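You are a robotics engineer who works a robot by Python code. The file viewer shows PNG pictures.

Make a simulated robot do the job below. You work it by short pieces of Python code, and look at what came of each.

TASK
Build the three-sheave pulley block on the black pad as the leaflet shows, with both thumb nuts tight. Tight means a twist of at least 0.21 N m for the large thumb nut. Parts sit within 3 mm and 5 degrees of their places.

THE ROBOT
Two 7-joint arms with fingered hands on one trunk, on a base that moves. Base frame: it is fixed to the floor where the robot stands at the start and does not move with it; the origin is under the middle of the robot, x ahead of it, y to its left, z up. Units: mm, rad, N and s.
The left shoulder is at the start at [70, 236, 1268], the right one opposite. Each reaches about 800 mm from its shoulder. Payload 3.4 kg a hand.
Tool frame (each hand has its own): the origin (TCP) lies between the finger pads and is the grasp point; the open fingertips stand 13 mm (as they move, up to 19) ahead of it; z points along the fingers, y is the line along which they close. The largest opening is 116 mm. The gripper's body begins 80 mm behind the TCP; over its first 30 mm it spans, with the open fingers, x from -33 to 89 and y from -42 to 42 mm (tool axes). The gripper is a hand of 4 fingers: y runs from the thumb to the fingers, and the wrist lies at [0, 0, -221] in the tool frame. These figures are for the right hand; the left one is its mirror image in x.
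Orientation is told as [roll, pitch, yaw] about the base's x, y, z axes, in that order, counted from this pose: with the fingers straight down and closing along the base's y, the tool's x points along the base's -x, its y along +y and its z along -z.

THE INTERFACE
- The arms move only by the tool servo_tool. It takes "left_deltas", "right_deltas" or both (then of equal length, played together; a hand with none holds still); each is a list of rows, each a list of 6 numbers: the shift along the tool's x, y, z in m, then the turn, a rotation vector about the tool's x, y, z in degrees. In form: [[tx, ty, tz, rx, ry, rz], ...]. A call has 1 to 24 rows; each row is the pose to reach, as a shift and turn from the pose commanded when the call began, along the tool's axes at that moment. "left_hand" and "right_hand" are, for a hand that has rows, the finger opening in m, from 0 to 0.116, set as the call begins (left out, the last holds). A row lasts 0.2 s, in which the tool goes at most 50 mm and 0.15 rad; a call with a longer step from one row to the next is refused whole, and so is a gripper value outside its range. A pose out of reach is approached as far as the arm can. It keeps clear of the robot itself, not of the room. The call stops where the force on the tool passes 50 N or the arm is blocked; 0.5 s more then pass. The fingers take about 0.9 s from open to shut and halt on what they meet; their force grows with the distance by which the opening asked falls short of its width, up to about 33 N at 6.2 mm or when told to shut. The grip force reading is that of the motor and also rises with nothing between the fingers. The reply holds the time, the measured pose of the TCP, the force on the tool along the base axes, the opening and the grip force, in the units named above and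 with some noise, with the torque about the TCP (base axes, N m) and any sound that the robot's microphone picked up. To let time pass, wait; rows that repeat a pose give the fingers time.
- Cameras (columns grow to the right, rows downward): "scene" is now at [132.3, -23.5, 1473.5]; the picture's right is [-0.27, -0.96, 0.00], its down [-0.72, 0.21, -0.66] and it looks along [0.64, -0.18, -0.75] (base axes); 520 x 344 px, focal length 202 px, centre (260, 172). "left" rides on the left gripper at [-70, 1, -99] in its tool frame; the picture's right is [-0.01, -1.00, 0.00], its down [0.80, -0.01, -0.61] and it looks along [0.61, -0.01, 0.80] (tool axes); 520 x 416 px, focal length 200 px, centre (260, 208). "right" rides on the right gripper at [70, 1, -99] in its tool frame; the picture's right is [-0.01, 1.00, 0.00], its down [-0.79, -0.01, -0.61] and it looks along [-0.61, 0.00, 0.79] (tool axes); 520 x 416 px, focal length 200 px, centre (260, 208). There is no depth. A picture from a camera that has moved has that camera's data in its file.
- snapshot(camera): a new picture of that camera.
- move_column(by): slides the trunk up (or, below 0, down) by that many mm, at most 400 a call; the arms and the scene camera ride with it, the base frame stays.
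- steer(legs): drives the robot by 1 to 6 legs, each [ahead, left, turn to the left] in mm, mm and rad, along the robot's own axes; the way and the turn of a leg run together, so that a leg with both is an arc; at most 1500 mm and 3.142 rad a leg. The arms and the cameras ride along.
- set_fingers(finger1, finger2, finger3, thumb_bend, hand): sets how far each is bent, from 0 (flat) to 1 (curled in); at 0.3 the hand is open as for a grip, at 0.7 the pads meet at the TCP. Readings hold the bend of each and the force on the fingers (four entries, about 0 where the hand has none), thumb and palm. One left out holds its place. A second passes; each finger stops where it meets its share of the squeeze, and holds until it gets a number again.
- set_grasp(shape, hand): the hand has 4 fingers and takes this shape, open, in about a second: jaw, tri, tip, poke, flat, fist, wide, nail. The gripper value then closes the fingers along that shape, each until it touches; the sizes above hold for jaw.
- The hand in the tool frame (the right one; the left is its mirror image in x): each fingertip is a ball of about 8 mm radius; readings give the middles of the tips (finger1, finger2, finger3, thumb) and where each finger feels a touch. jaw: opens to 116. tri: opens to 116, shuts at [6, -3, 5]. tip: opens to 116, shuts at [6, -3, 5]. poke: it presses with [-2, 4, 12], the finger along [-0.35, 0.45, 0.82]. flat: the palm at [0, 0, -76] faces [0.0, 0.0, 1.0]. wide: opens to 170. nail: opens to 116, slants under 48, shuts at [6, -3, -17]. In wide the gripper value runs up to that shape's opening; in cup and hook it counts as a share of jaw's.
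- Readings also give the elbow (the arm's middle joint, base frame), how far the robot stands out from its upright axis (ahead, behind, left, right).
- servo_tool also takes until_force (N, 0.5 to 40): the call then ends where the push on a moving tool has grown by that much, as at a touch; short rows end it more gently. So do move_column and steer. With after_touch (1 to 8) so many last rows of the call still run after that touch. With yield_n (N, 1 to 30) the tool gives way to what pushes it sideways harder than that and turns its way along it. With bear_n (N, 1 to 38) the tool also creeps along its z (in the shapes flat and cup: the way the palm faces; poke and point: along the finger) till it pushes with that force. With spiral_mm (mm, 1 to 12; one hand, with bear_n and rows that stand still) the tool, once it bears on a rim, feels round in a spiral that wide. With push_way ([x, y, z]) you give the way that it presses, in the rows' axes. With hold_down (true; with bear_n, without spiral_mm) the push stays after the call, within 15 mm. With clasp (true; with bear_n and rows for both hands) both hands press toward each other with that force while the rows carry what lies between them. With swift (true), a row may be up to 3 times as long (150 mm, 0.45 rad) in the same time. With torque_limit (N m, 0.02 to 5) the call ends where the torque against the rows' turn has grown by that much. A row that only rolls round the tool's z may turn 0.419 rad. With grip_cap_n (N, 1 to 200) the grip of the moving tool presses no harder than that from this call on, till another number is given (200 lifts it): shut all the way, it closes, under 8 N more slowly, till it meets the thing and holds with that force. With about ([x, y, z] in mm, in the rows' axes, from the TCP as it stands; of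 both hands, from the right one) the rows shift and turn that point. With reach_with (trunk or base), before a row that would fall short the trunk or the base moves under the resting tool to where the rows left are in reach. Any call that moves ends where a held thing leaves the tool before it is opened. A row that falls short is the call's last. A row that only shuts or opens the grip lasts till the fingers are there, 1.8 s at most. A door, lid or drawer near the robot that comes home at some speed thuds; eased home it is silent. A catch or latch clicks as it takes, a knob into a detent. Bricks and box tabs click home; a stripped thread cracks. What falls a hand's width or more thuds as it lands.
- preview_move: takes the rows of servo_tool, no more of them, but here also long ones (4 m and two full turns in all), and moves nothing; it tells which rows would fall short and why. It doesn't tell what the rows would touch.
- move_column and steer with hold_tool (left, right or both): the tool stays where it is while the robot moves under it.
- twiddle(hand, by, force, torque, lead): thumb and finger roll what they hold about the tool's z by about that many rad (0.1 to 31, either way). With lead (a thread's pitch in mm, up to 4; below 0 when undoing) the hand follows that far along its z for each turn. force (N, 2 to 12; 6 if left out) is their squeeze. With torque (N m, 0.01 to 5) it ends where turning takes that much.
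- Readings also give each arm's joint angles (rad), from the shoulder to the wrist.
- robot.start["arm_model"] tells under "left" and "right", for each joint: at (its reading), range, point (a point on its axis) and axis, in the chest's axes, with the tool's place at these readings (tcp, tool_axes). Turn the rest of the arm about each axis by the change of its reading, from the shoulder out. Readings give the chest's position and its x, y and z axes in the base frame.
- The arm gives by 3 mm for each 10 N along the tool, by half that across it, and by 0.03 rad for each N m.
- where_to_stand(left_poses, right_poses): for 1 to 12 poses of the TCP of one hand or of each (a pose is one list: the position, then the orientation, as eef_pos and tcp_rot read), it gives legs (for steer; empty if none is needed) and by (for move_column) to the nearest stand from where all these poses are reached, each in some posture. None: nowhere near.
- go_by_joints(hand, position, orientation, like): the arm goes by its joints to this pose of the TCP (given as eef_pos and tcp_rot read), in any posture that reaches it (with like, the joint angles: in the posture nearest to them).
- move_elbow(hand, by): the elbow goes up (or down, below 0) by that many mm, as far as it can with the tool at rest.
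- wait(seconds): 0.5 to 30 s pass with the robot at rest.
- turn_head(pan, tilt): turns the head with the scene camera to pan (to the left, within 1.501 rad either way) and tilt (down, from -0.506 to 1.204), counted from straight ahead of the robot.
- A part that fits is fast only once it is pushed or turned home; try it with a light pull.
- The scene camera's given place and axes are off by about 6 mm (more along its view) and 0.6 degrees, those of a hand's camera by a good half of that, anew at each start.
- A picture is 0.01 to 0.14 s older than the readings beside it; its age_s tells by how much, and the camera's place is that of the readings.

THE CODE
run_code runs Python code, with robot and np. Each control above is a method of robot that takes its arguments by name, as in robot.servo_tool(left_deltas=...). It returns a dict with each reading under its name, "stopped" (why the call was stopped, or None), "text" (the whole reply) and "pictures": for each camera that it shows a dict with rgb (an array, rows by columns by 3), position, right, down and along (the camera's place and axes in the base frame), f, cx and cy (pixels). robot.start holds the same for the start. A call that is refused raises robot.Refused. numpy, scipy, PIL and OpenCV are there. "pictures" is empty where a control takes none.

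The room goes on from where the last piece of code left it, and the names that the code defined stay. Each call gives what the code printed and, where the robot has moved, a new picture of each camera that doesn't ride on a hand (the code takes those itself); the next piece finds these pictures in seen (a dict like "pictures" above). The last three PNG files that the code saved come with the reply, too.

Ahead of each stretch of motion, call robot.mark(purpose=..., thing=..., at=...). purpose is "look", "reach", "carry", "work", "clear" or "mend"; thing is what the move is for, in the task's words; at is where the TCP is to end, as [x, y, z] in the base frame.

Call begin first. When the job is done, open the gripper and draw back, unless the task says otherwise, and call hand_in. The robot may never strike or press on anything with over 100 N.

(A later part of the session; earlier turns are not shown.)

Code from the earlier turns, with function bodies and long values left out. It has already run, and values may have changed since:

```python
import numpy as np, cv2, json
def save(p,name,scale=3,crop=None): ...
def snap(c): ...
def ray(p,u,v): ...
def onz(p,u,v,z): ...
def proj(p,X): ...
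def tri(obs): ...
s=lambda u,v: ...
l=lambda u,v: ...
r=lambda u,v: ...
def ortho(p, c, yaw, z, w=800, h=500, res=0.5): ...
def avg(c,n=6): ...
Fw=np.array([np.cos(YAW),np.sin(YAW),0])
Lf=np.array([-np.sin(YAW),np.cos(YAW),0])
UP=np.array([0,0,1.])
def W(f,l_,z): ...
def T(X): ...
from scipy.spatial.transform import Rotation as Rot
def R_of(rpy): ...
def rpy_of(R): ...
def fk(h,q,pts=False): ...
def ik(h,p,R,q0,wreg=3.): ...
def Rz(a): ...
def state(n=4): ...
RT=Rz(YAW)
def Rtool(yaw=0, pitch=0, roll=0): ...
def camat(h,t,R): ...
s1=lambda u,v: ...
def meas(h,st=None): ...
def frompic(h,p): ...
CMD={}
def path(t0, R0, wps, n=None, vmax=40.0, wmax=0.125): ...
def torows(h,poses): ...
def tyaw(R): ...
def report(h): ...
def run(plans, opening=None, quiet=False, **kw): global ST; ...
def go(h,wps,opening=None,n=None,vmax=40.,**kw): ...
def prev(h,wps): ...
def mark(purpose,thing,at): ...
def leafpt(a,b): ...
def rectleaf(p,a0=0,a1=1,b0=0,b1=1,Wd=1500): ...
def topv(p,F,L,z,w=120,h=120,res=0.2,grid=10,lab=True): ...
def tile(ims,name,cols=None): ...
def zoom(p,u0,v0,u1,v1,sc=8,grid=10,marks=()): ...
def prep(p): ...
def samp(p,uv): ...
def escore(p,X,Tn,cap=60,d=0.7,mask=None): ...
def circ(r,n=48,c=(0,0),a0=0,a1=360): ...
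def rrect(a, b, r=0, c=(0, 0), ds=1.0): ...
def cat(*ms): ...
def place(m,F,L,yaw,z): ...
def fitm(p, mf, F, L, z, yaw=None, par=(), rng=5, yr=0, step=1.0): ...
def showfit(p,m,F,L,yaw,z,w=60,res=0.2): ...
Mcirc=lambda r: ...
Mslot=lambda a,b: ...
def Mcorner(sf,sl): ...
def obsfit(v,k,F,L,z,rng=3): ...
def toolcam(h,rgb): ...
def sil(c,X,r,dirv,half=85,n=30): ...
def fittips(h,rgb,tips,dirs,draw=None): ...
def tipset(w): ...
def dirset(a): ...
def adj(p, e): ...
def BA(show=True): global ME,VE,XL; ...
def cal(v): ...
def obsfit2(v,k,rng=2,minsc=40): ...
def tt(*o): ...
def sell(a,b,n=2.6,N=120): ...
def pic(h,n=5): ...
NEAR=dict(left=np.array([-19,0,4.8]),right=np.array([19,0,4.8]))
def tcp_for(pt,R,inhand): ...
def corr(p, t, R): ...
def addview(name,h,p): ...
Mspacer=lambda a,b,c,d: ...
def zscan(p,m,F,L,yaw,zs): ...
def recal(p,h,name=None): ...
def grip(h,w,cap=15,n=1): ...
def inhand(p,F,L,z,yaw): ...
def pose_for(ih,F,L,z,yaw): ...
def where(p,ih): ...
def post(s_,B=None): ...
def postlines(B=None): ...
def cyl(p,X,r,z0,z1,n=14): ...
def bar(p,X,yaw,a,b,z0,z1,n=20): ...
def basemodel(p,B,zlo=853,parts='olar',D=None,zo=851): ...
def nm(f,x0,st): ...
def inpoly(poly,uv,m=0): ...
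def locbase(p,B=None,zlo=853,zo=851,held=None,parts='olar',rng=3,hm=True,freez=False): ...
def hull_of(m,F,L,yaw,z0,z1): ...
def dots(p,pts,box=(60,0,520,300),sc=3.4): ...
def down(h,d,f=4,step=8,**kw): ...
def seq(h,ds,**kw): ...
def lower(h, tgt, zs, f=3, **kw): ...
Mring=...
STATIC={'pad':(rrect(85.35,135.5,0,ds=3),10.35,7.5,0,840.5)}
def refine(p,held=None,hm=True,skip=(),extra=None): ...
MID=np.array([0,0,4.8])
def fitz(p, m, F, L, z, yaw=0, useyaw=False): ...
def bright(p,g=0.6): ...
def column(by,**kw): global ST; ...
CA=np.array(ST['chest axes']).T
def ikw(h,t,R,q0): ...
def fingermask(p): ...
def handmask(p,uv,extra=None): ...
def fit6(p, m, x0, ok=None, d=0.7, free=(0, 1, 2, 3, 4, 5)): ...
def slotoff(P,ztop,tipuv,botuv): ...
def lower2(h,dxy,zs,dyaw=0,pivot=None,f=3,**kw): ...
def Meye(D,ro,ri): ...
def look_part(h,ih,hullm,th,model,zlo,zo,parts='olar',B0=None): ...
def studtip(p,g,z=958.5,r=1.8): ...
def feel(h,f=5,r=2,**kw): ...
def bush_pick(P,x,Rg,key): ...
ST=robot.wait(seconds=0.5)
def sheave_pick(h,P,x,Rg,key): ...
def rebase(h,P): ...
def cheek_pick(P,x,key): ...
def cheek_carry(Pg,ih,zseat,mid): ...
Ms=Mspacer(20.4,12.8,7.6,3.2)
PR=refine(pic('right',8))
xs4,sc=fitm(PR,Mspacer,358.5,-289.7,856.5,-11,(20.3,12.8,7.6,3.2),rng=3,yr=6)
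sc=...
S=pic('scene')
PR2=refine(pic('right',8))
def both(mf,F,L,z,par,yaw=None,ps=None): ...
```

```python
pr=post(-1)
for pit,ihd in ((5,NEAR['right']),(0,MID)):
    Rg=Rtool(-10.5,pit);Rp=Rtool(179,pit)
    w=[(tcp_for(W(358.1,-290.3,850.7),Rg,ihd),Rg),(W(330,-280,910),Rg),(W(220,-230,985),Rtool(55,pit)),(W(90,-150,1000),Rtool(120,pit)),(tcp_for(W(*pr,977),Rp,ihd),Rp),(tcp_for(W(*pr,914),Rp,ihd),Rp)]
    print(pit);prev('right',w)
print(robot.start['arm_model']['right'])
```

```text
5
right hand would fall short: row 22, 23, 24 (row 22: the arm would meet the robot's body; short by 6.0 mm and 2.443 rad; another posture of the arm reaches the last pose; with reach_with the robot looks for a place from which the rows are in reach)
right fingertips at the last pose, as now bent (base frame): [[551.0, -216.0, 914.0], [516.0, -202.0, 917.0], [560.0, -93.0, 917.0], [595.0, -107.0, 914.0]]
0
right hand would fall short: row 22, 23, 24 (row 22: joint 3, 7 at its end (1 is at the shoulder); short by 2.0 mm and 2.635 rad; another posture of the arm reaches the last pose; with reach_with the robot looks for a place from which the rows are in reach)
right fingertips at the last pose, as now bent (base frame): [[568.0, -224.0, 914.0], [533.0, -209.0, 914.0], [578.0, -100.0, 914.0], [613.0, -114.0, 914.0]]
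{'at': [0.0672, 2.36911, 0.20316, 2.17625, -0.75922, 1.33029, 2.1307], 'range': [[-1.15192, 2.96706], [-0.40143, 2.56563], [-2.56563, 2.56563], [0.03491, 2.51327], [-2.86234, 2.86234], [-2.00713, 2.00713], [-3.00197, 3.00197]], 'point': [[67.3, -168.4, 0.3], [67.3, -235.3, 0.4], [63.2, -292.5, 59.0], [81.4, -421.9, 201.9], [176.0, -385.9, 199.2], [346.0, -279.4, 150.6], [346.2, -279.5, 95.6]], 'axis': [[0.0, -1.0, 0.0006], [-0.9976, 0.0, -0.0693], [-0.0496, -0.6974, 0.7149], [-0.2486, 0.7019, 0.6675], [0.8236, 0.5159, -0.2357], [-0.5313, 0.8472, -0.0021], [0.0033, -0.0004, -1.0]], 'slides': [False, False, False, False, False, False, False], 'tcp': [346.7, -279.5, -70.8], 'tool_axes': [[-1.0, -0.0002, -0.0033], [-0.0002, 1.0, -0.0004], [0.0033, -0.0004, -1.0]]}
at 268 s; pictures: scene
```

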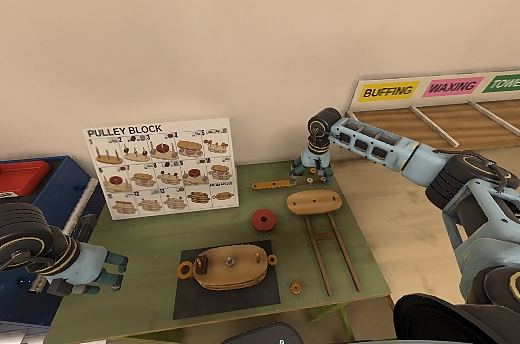

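```python
ch=np.array(ST['chest position']);print([k for k in ST if 'chest' in k]);print(CA)
for pit,ihd in ((5,NEAR['right']),(0,MID)):
    Rg=Rtool(-10.5,pit);Rp=Rtool(168,pit)
    w=[(tcp_for(W(358.1,-290.3,850.7),Rg,ihd),Rg),(W(330,-280,910),Rg),(W(220,-230,985),Rtool(55,pit)),(W(90,-150,1000),Rtool(120,pit)),(tcp_for(W(*pr,977),Rp,ihd),Rp),(tcp_for(W(*pr,914),Rp,ihd),Rp)]
    print(pit);prev('right',w)
    q=np.array(ST['right_joint angles'])
    for t_,R_ in path(*CMD['right'],w)[::4]:
        q,e=ikw('right',t_,R_,q);print(T(t_).round(0),q.round(2),round(e,1))
```

```text
['chest position', 'chest axes']
[[ 0.974  0.226  0.002]
 [-0.226  0.974 -0.001]
 [-0.002  0.     1.   ]]
5
every row is in reach
right fingertips at the last pose, as now bent (base frame): [[540.0, -211.0, 914.0], [509.0, -190.0, 917.0], [574.0, -92.0, 917.0], [605.0, -112.0, 914.0]]
[ 290. -290.  899.] [ 1.09  0.81 -1.22  1.29 -1.89  1.47  2.33] 0.0
[ 363. -290.  874.] [ 1.16  0.53 -1.24  0.77 -1.94  1.32  2.12] 0.1
[ 292. -265.  943.] [ 1.16  0.85 -1.23  1.44 -1.88  1.49  2.13] 0.1
[ 253. -247.  973.] [ 1.18  0.94 -1.22  1.66 -1.81  1.53  1.79] 0.0
[ 210. -225.  987.] [ 1.19  0.99 -1.22  1.84 -1.75  1.56  1.47] 0.0
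[ 158. -195.  995.] [ 1.19  1.01 -1.23  2.02 -1.71  1.59  1.18] 0.0
[ 105. -160. 1000.] [ 1.2   0.95 -1.26  2.16 -1.69  1.62  0.93] 0.0
[  47. -116.  998.] [ 1.22  0.8  -1.32  2.27 -1.7   1.66  0.72] 0.0
[  1. -77. 986.] [ 1.23  0.62 -1.41  2.28 -1.73  1.68  0.48] 0.0
0
every row is in reach
right fingertips at the last pose, as now bent (base frame): [[556.0, -222.0, 914.0], [525.0, -201.0, 914.0], [589.0, -102.0, 914.0], [621.0, -123.0, 914.0]]
[ 289. -289.  895.] [ 1.09  0.8  -1.22  1.27 -1.88  1.47  2.32] 0.0
[ 333. -281.  906.] [ 1.18  0.62 -1.22  0.97 -1.89  1.48  2.2 ] 0.0
[ 282. -260.  955.] [ 1.2   0.81 -1.22  1.4  -1.83  1.59  1.97] 0.0
[ 238. -239.  980.] [ 1.21  0.89 -1.23  1.65 -1.79  1.64  1.65] 0.0
[ 186. -212.  991.] [ 1.21  0.94 -1.25  1.89 -1.76  1.66  1.36] 0.0
[ 127. -176.  998.] [ 1.22  0.93 -1.27  2.1  -1.74  1.69  1.1 ] 0.0
[  74. -137. 1000.] [ 1.23  0.83 -1.32  2.24 -1.75  1.71  0.84] 0.0
[ 25. -88. 990.] [ 1.25  0.64 -1.41  2.28 -1.79  1.71  0.59] 0.0
[ 18. -80. 919.] [ 1.16  0.62 -1.57  2.22 -1.99  1.58  0.38] 0.0
at 268 s; pictures: scene
```

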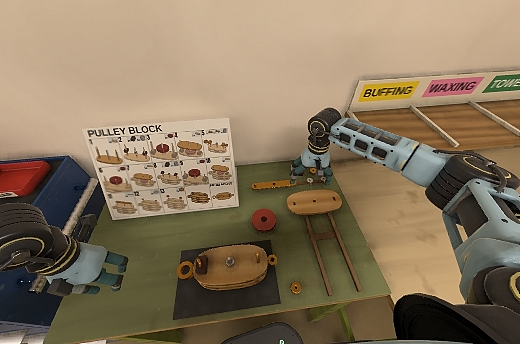

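```python
rebase('right',PR2)
STATIC['w1']=(Mring(2.7,11.35),300.4,-312.8,0,854.5);STATIC['w2']=(Mring(2.7,11.35),300.4,-368.0,0,854.5);STATIC['nut2']=(Mring(2.7,14),348.0,-341.4,0,852.6)
Rg=Rtool(-10.8,5)
hv=tcp_for(W(358.1,-290.2,876),Rg,NEAR['right'])
mark('reach','spacer',hv-25*UP)
go('right',[(hv+18*UP-14*Fw,Rg),(hv,Rg)],36,n=7)
P=refine(pic('right',8))
x,sc=fitm(P,lambda:Ms,358.1,-290.2,856.5,-10.8,(),rng=3,yr=3);print(x,sc)
dots(P,place(Ms,*x[:3],856.5)[0],(100,0,420,260),4.5).save('r.png');print(P['tips'])
```

```text
right T [ 375.9 -292.1  883. ] rpy [  0.2  -4.8 -11. ] meas-cmd [-0.4  1.6  0.6] F [-0.6  0.7  0.6] w 36.1 grip 0.1 q [ 1.19  0.49 -1.22  0.68 -1.94  1.34  2.07] stop: None t 270.6
["right joints allow a turn about the tool's z of: [0.873, -5.061]"]
refine [ 1.71 -1.74  0.03] 42 271 tool [ 376.5 -293.5  882.3] tool-cmd [ 0.3  0.2 -0.2]
[ 358.404 -289.992  -12.093] 27.611196517944336
[[ 19.1  24.6   4. ]
 [-19.1  25.2   4.2]
 [-18.4 -26.1   3.8]
 [ 19.2 -25.6   4. ]]
at 271 s; pictures: scene, r.png
```

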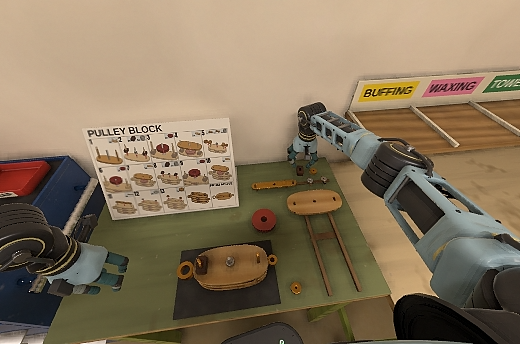

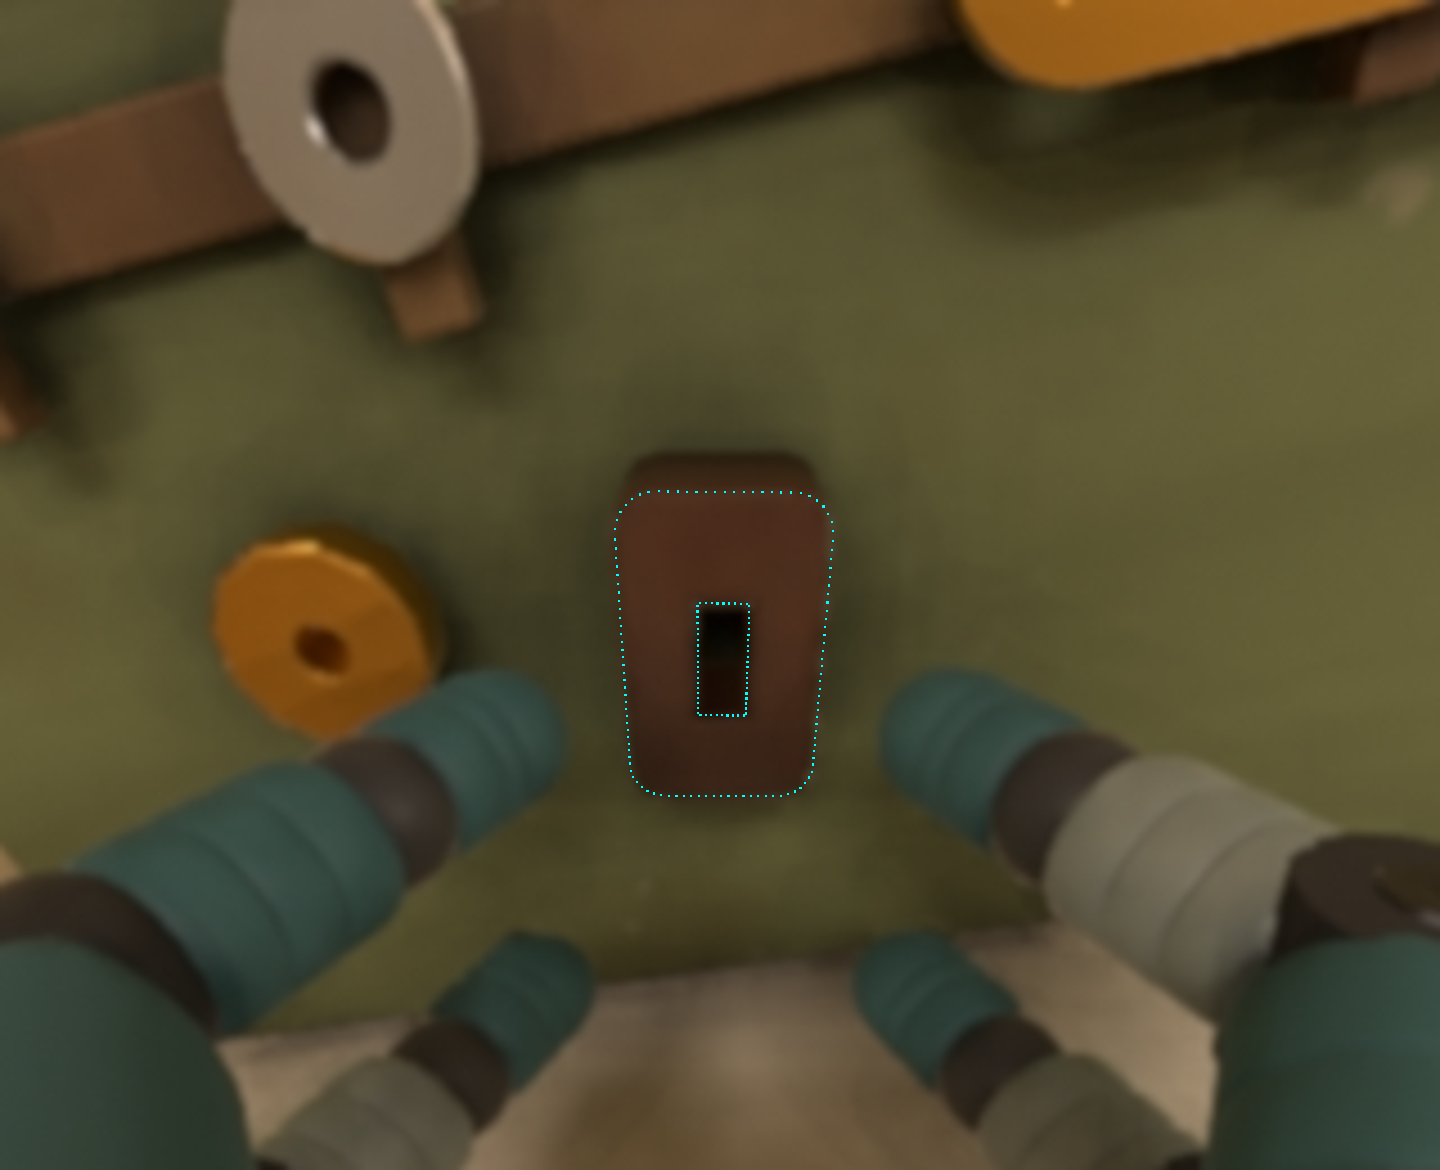

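```python
PR3=P;rebase('right',P)
Rg=Rtool(-11.6,5)
tg=tcp_for(W(x[0],x[1],850.6),Rg,NEAR['right']);t0=CMD['right'][0];D=t0[2]-tg[2]
run({'right':[(np.r_[t0[:2]+(tg[:2]-t0[:2])*min(1,2*u),t0[2]-D*u],Rg) for u in(.3,.62,.85,.96,1)]},until_force=3)
PR4=refine(pic('right',8));print(inhand(PR4,x[0],x[1],856.5,x[2])[0])
assert not ST['stopped']
grip('right',14,6);S4_=STATIC.pop('S4')
Pg=refine(pic('right',8),held=hull_of(rrect(20.5,13,5),x[0],x[1],x[2],840,857));print(ST.get('right_touch'))
x,sc=fitm(Pg,lambda:Ms,x[0],x[1],856.5,x[2],(),rng=2,yr=3);print(x,sc)
ih=inhand(Pg,x[0],x[1],856.5,x[2]);print(ih[0],Rot.from_matrix(ih[1]).as_euler('xyz',degrees=True))
dots(Pg,place(Ms,*x[:3],856.5)[0],(100,0,420,260),4.5).save('r.png')
```

```text
right T [ 374.4 -293.   857.4] rpy [ -0.2  -5.2 -11.4] meas-cmd [-2.1  0.7  0.4] F [-0.8 -0.9  0. ] w 36.1 grip 0.1 q [ 1.17  0.44 -1.23  0.58 -1.95  1.28  2.05] stop: None t 273.1
["right joints allow a turn about the tool's z of: [0.873, -5.061]"]
refine [ 2.65 -0.77 -0.83] 39 196 tool [ 376.3 -294.2  855.8] tool-cmd [-0.3 -0.5 -1.3]
[18.214  0.602 -2.382]
right T [ 375.2 -292.6  856.8] rpy [ -0.2  -5.  -11.4] meas-cmd [-1.3  1.1 -0.2] F [-0.2 -0.7 -0.4] w 21.1 grip 5.9 q [ 1.17  0.43 -1.23  0.57 -1.95  1.27  2.04] stop: None t 274.2
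["right joints allow a turn about the tool's z of: [0.873, -5.061]"]
[[19.7, 20.8, 4.0], [-18.7, 12.1, 3.3], [-18.3, -11.6, 3.7], [19.0, -17.7, 3.6]] [5.0, 0.1, 0.0, 0.0, 5.1, 0.0]
refine [ 2.28 -0.67 -0.51] 41 178 tool [ 376.5 -294.1  856.2] tool-cmd [-0.1 -0.4 -0.9]
[[18.6, 13.7, 4.1], None, None, [19.3, -12.1, 3.8]]
[ 358.075 -289.889  -12.574] 27.64202880859375
[18.751  0.506 -2.034] [-179.781   -5.136 -178.737]
at 274 s; pictures: scene, r.png
```

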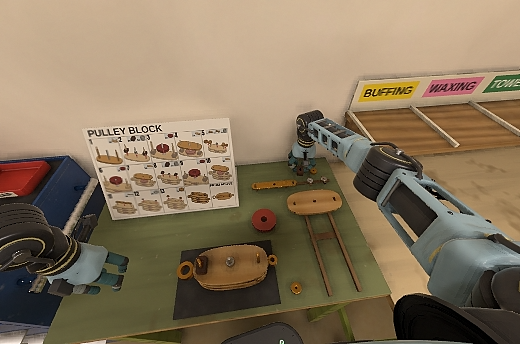

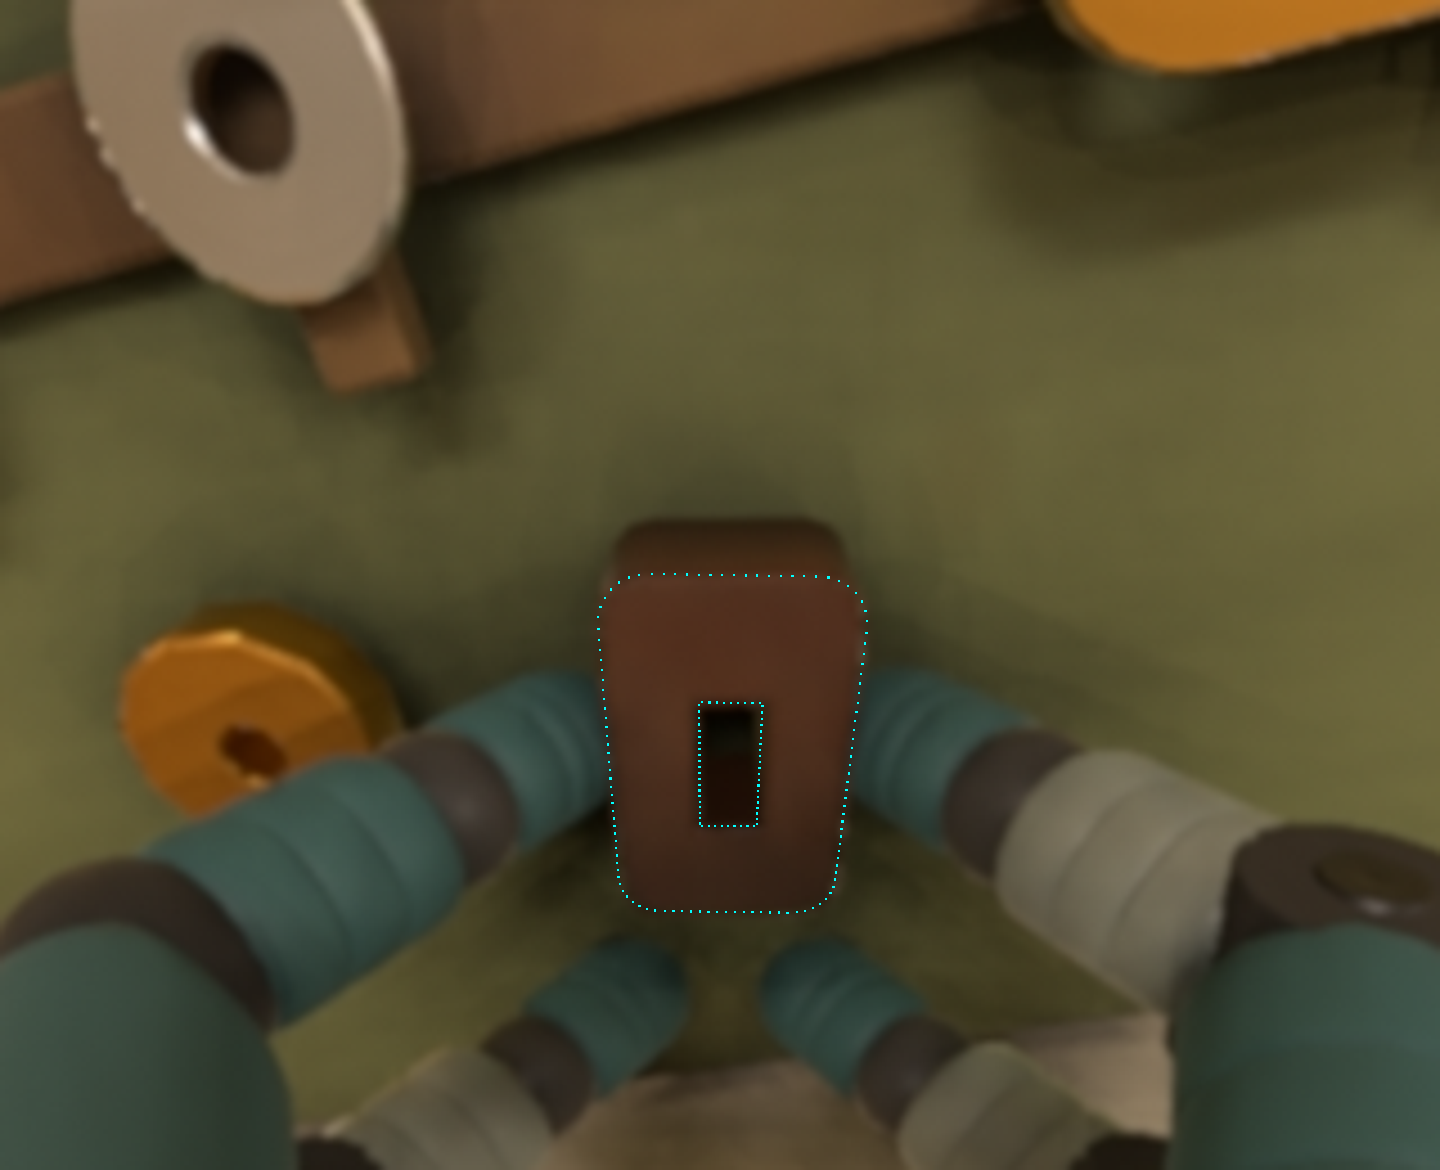

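```python
BASE=np.array([19.5,-9.4,-0.95]);pr=post(-1)
tq,Rq=pose_for(ih,*pr,983,180+BASE[2]);t3=corr(Pg,tq,Rq);t0,R0=CMD['right'];print(T(t3[0]),tyaw(t3[1]))
wps=[(t0+22*UP,R0),(W(335,-278,925),Rtool(5,5)),(W(220,-228,985),Rtool(60,5)),(W(95,-150,1003),Rtool(122,5)),(t3[0]+15*UP+8*Fw-12*Lf,Rtool(170,5)),(t3[0]+6*UP,t3[1]),t3]
mark('carry','spacer',pose_for(ih,*pr,920.5,180+BASE[2])[0])
ps=path(*CMD['right'],wps);print(len(ps))
run({'right':ps})
P,x,B,pts=look_part('right',ih,rrect(20.5,13,5),16.5,Ms,907,904,parts='oar')
print('post',post(-1,B),'part',x[:4],'d',post(-1,B)-x[:2])
dots(P,pts,(0,0,420,300),3.6).save('r.png')
zoom(bright(P),230,120,300,220,10,5).save('r2.png')
```

```text
[ -0.473 -79.811 983.538] [  -0.687   -5.189 -179.915]
30
right T [ -3.1 -79.8 981.8] rpy [  -0.6   -5.2 -179.9] meas-cmd [-2.6  0.  -1.7] F [ 0.8 -0.3 -0.3] w 18.8 grip 6.2 q [ 1.18  0.61 -1.4   2.29 -1.76  1.71  0.22] stop: None t 281.9
["right joints allow a turn about the tool's z of: [2.793, -3.142]"]
refine [-0.19 -1.45 -0.73] 30 89 tool [ -2.3 -80.4 981.4] tool-cmd [-1.8 -0.6 -2.1]
part by grasp [ 16.56 -80.87 981.73] [ -0.24  -0.14 178.83] [5.8, 0.0, 0.0, 0.0, 5.7, 0.1]
fit6 [ 16.41 -80.98 981.73 180.8    0.     0.  ] 35 139
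base [19.26 -9.34 -0.93] 40 n 110
post [ 18.112 -80.533] part [ 16.408 -80.976 981.734 180.801] d [1.703 0.443]
at 282 s; pictures: scene, r.png, r2.png
```

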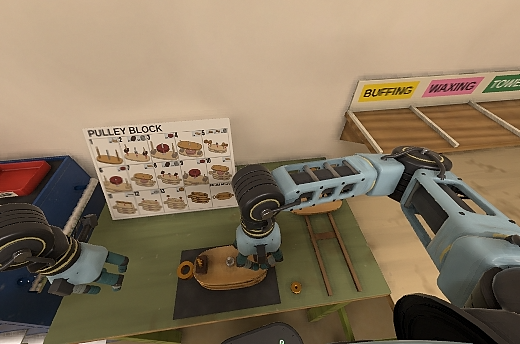

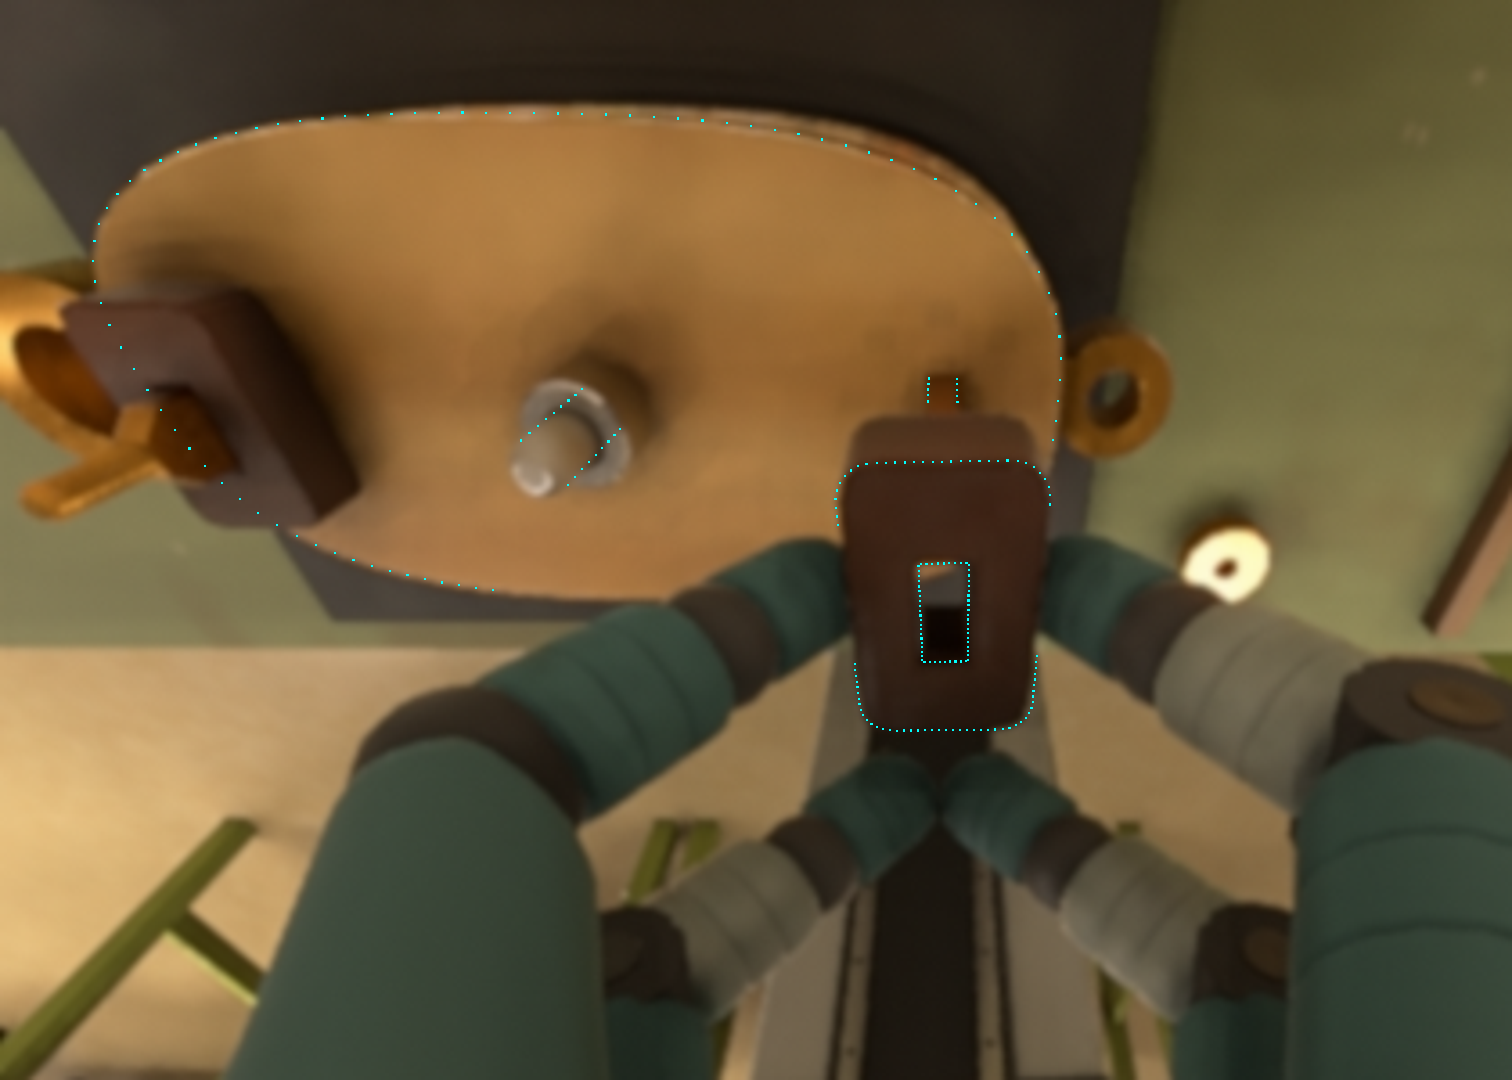

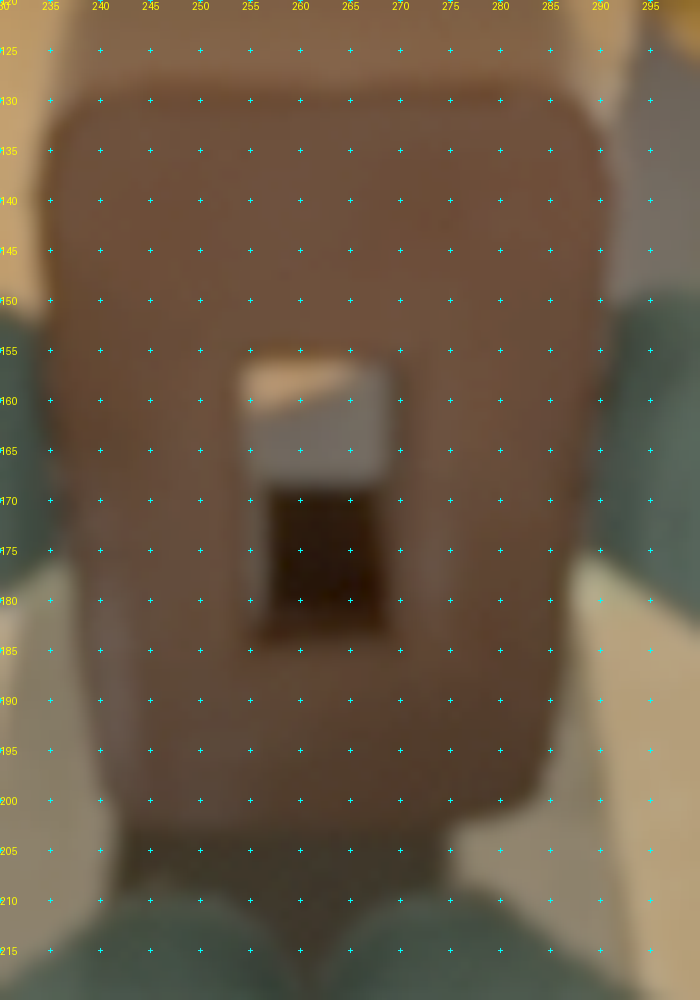

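```python
rebase('right',P);ih=inhand(P,*x[:4])
t,R=CMD['right'];Q=Rz(np.radians(-1.2));piv=W(*x[:3]);d=np.array([1.4,0.4,0])
t2=piv+Q@(t-piv)+RT@d
run({'right':[((t+t2)/2-1.5*UP,Q@R)]+[(t2-z*UP,Q@R) for z in(3,5,7.5,10,13,17,21,23)]},until_force=3)
P,x,B,pts=look_part('right',ih,rrect(20.5,13,5),16.5,Ms,907,904,B0=B,parts='oar')
print('post',post(-1,B),'part',x[:4],'d',post(-1,B)-x[:2])
dots(P,pts,(0,0,420,300),3.6).save('r.png')
zoom(bright(P),230,120,300,220,10,5).save('r2.png')
```

```text
right T [ -0.5 -79.2 958.2] rpy [ -0.4  -5.3 179. ] meas-cmd [ 0.4  0.4 -0.2] F [-0.3 -0.2 -0.1] w 17.4 grip 6.3 q [ 1.15  0.61 -1.44  2.27 -1.83  1.67  0.21] stop: None t 284.3
["right joints allow a turn about the tool's z of: [2.793, -3.142]"]
refine [ 1.2  -1.19  1.33] 27 79 tool [  0.9 -79.1 958.6] tool-cmd [1.7 0.5 0.1]
part by grasp [ 19.55 -80.02 958.88] [ -0.03   0.01 179.7 ] [5.8, 0.0, 0.0, 0.0, 5.6, 0.0]
fit6 [ 19.62 -79.39 958.88 178.74   0.     0.  ] 34 141
base [20.26 -9.38 -0.9 ] 41 n 94
post [ 19.145 -80.568] part [ 19.617 -79.39  958.877 178.739] d [-0.472 -1.178]
at 284 s; pictures: scene, r.png, r2.png
```

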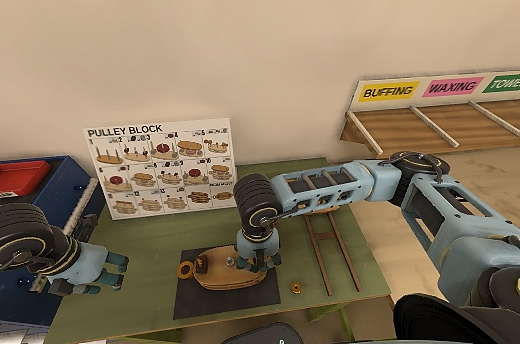

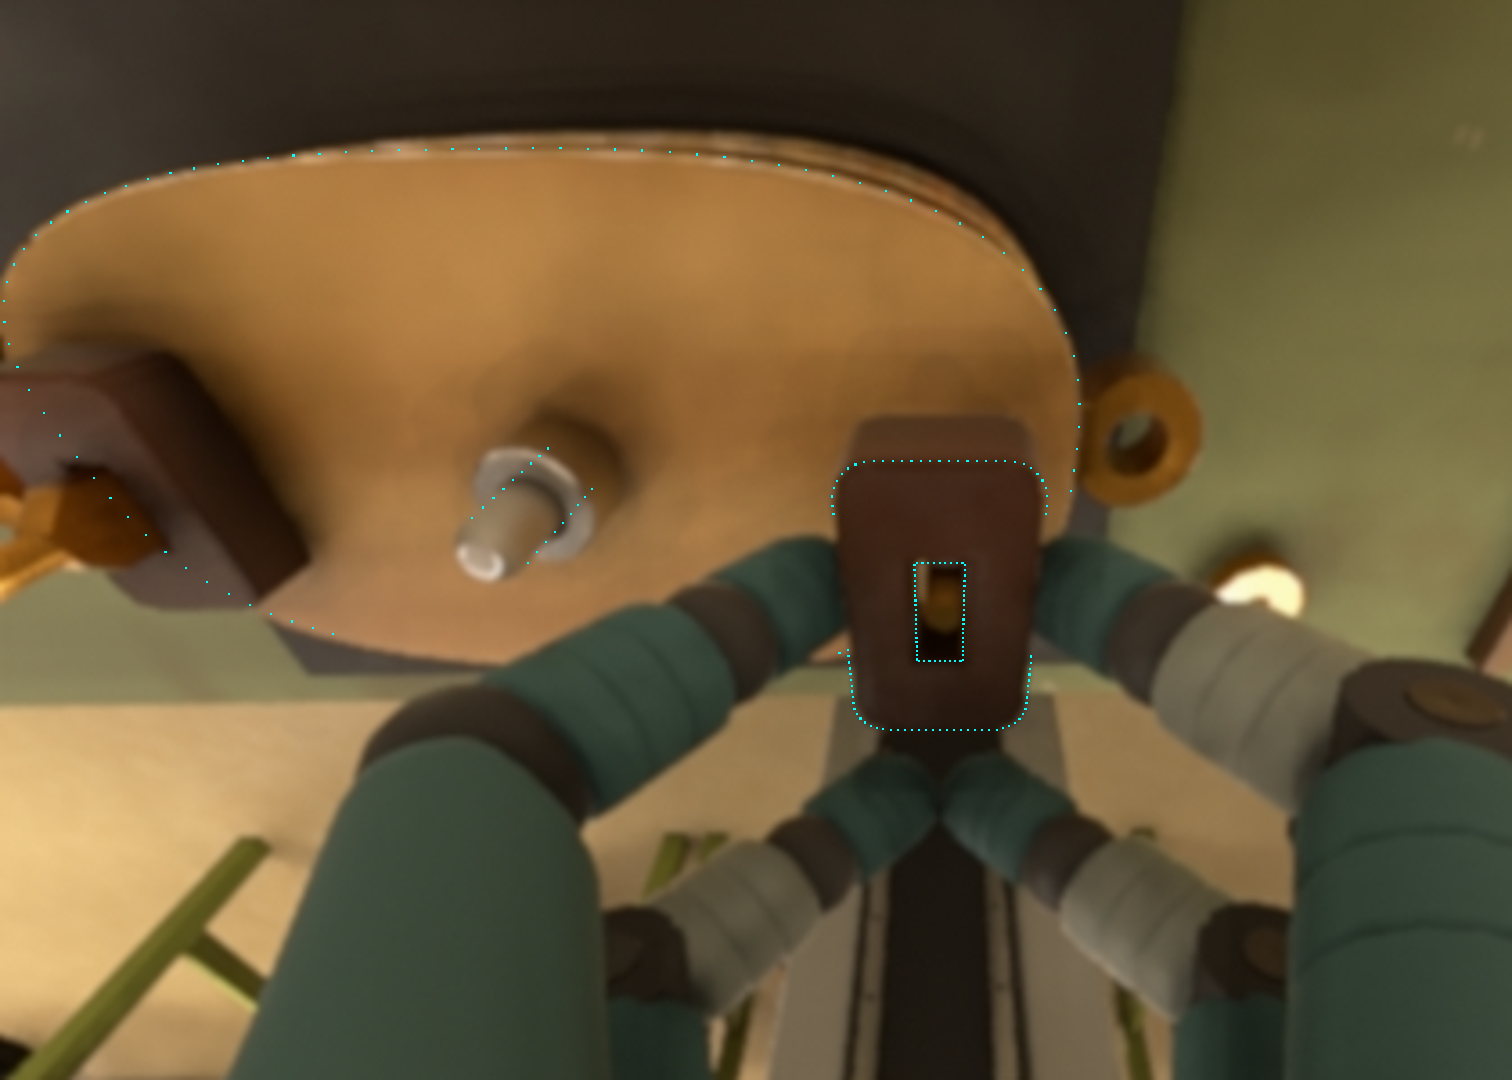

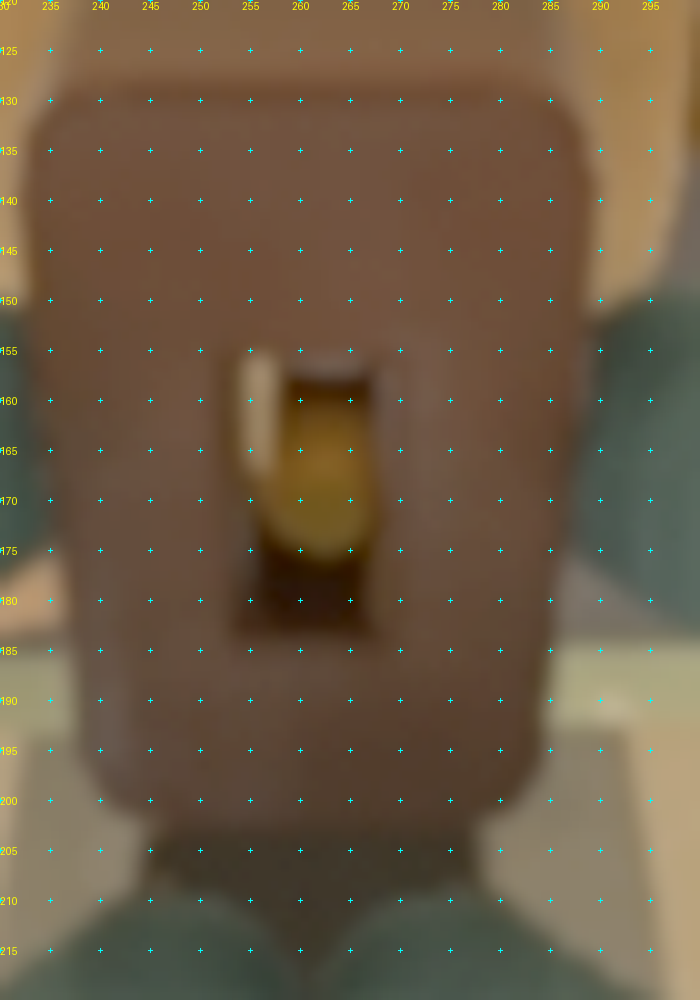

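```python
lower2('right',np.array([-0.3,-0.9]),[1.5,3.5,5.5,7.5,9.5,12,15,18,22,27,32,35,37,38.5,40],f=3.5)
P=refine(pic('right'),held=hull_of(rrect(20.5,13,5),19,-80.5,-1,904,925));print(where(P,ih),ST['right_finger forces'])
zoom(P,0,0,420,300,3.6,0).save('r.png')
```

```text
right T [ -1.1 -79.2 923.4] rpy [ -0.5  -5.3 178.9] meas-cmd [0. 0. 0.] F [-0.1  0.5  1. ] w 17.4 grip 5.6 q [ 1.12  0.62 -1.52  2.24 -1.9   1.6   0.19] stop: stopped in row 15 (right hand): the force on the tool changed by as much as was asked; the commanded pose now lies on the row's line, as far along as the tool got t 287.8
["right joints allow a turn about the tool's z of: [2.967, -3.142]", "stopped in row 15 (right hand): the force on the tool changed by as much as was asked; the commanded pose now lies on the row's line, as far along as the tool got"]
refine [ 1.49 -1.46 -1.9 ] 24 85 tool [ -1.6 -80.6 921.5] tool-cmd [-0.5 -1.4 -1.9]
(array([ 17.093, -81.531, 921.838]), array([ -0.013,   0.017, 179.718])) [6.1, 0.0, 0.0, 0.0, 6.1, 0.0]
at 288 s; pictures: scene, r.png
```

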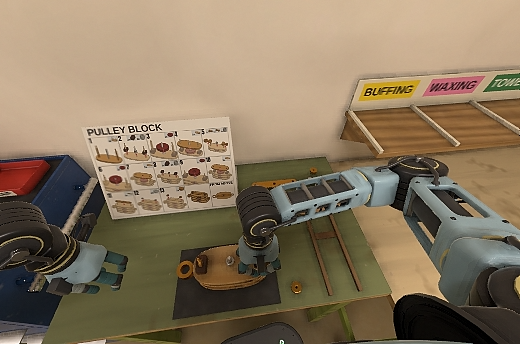

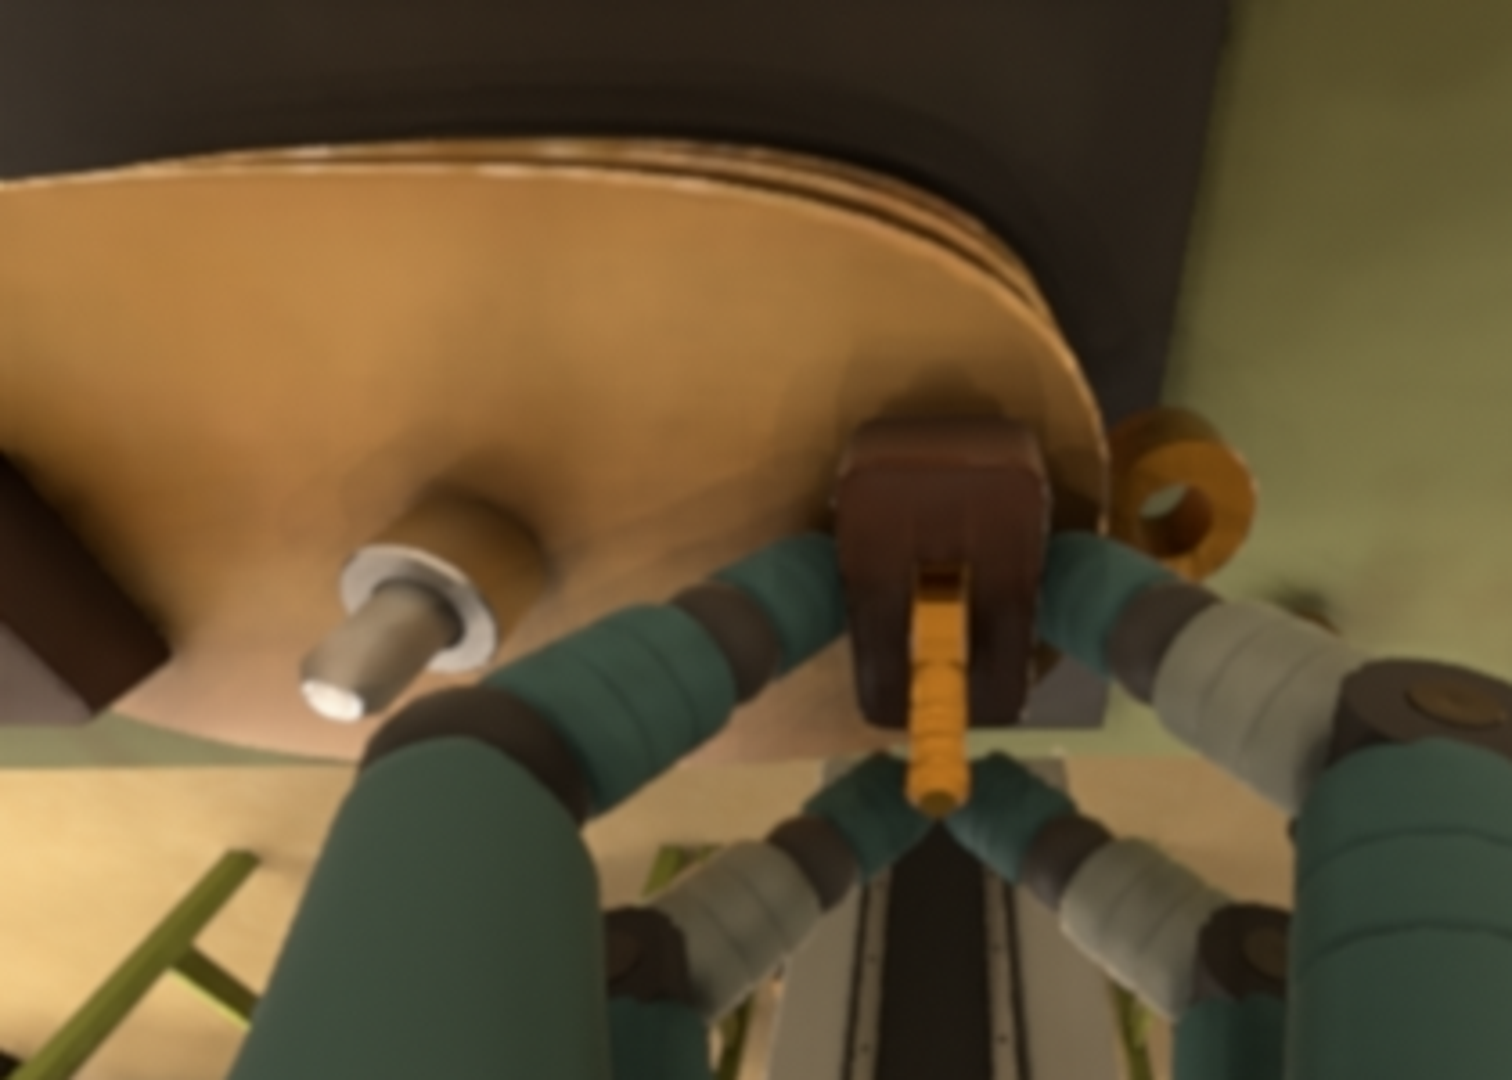

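```python
t0,R0=CMD['right']
mark('clear','spacer',t0+60*UP)
run({'right':[(t0+z*UP,R0) for z in(0,0,4,18,40,60)]},{'right':34})
Rg=Rtool(90);hv=tcp_for(W(160.7,-116.2,880),Rg,MID)
wps=[(W(45,-92,990),Rtool(158,3)),(W(130,-112,950),Rtool(108,1)),(hv+22*UP,Rg),(hv,Rg)]
r_=prev('right',wps);assert 'every row' in r_['text']
mark('reach','sheave',hv-30*UP)
go('right',wps,92)
P=refine(pic('right',8))
x,sc=fitm(P,Mring,160.7,-116.2,855.1,None,(10.6,39.5),rng=3);print(x,sc)
dots(P,place(Mring(*x[3:]),x[0],x[1],0,855.1)[0],(0,0,520,300),3).save('r.png')
```

```text
right T [ -2.5 -80.6 983.6] rpy [ -0.5  -5.3 179. ] meas-cmd [-1.4 -1.4  0.2] F [0.2 0.1 0. ] w 32.7 grip 0.1 q [ 1.22  0.61 -1.4   2.3  -1.73  1.7   0.24] stop: None t 290.3
["right joints allow a turn about the tool's z of: [2.793, -3.142]"]
every row is in reach
right fingertips at the last pose, as now bent (base frame): [[663.0, -256.0, 880.0], [677.0, -221.0, 880.0], [723.0, -239.0, 880.0], [711.0, -275.0, 880.0]]
right T [ 158.6 -116.3  884.3] rpy [-0.1  0.  90.1] meas-cmd [-2.1 -0.1 -0.5] F [0.2 0.8 0.6] w 91.6 grip 0.0 q [ 1.06  0.65 -1.38  1.78 -2.    1.53  1.24] stop: None t 293.9
["right joints allow a turn about the tool's z of: [2.269, -4.189]"]
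refine [ 1.04 -0.26 -0.62] 39 201 tool [ 160.5 -116.4  884.3] tool-cmd [-0.2 -0.2 -0.5]
[ 160.464 -116.727    0.014   10.18    39.836] 42.535391601823676
at 294 s; pictures: scene, r.png
```

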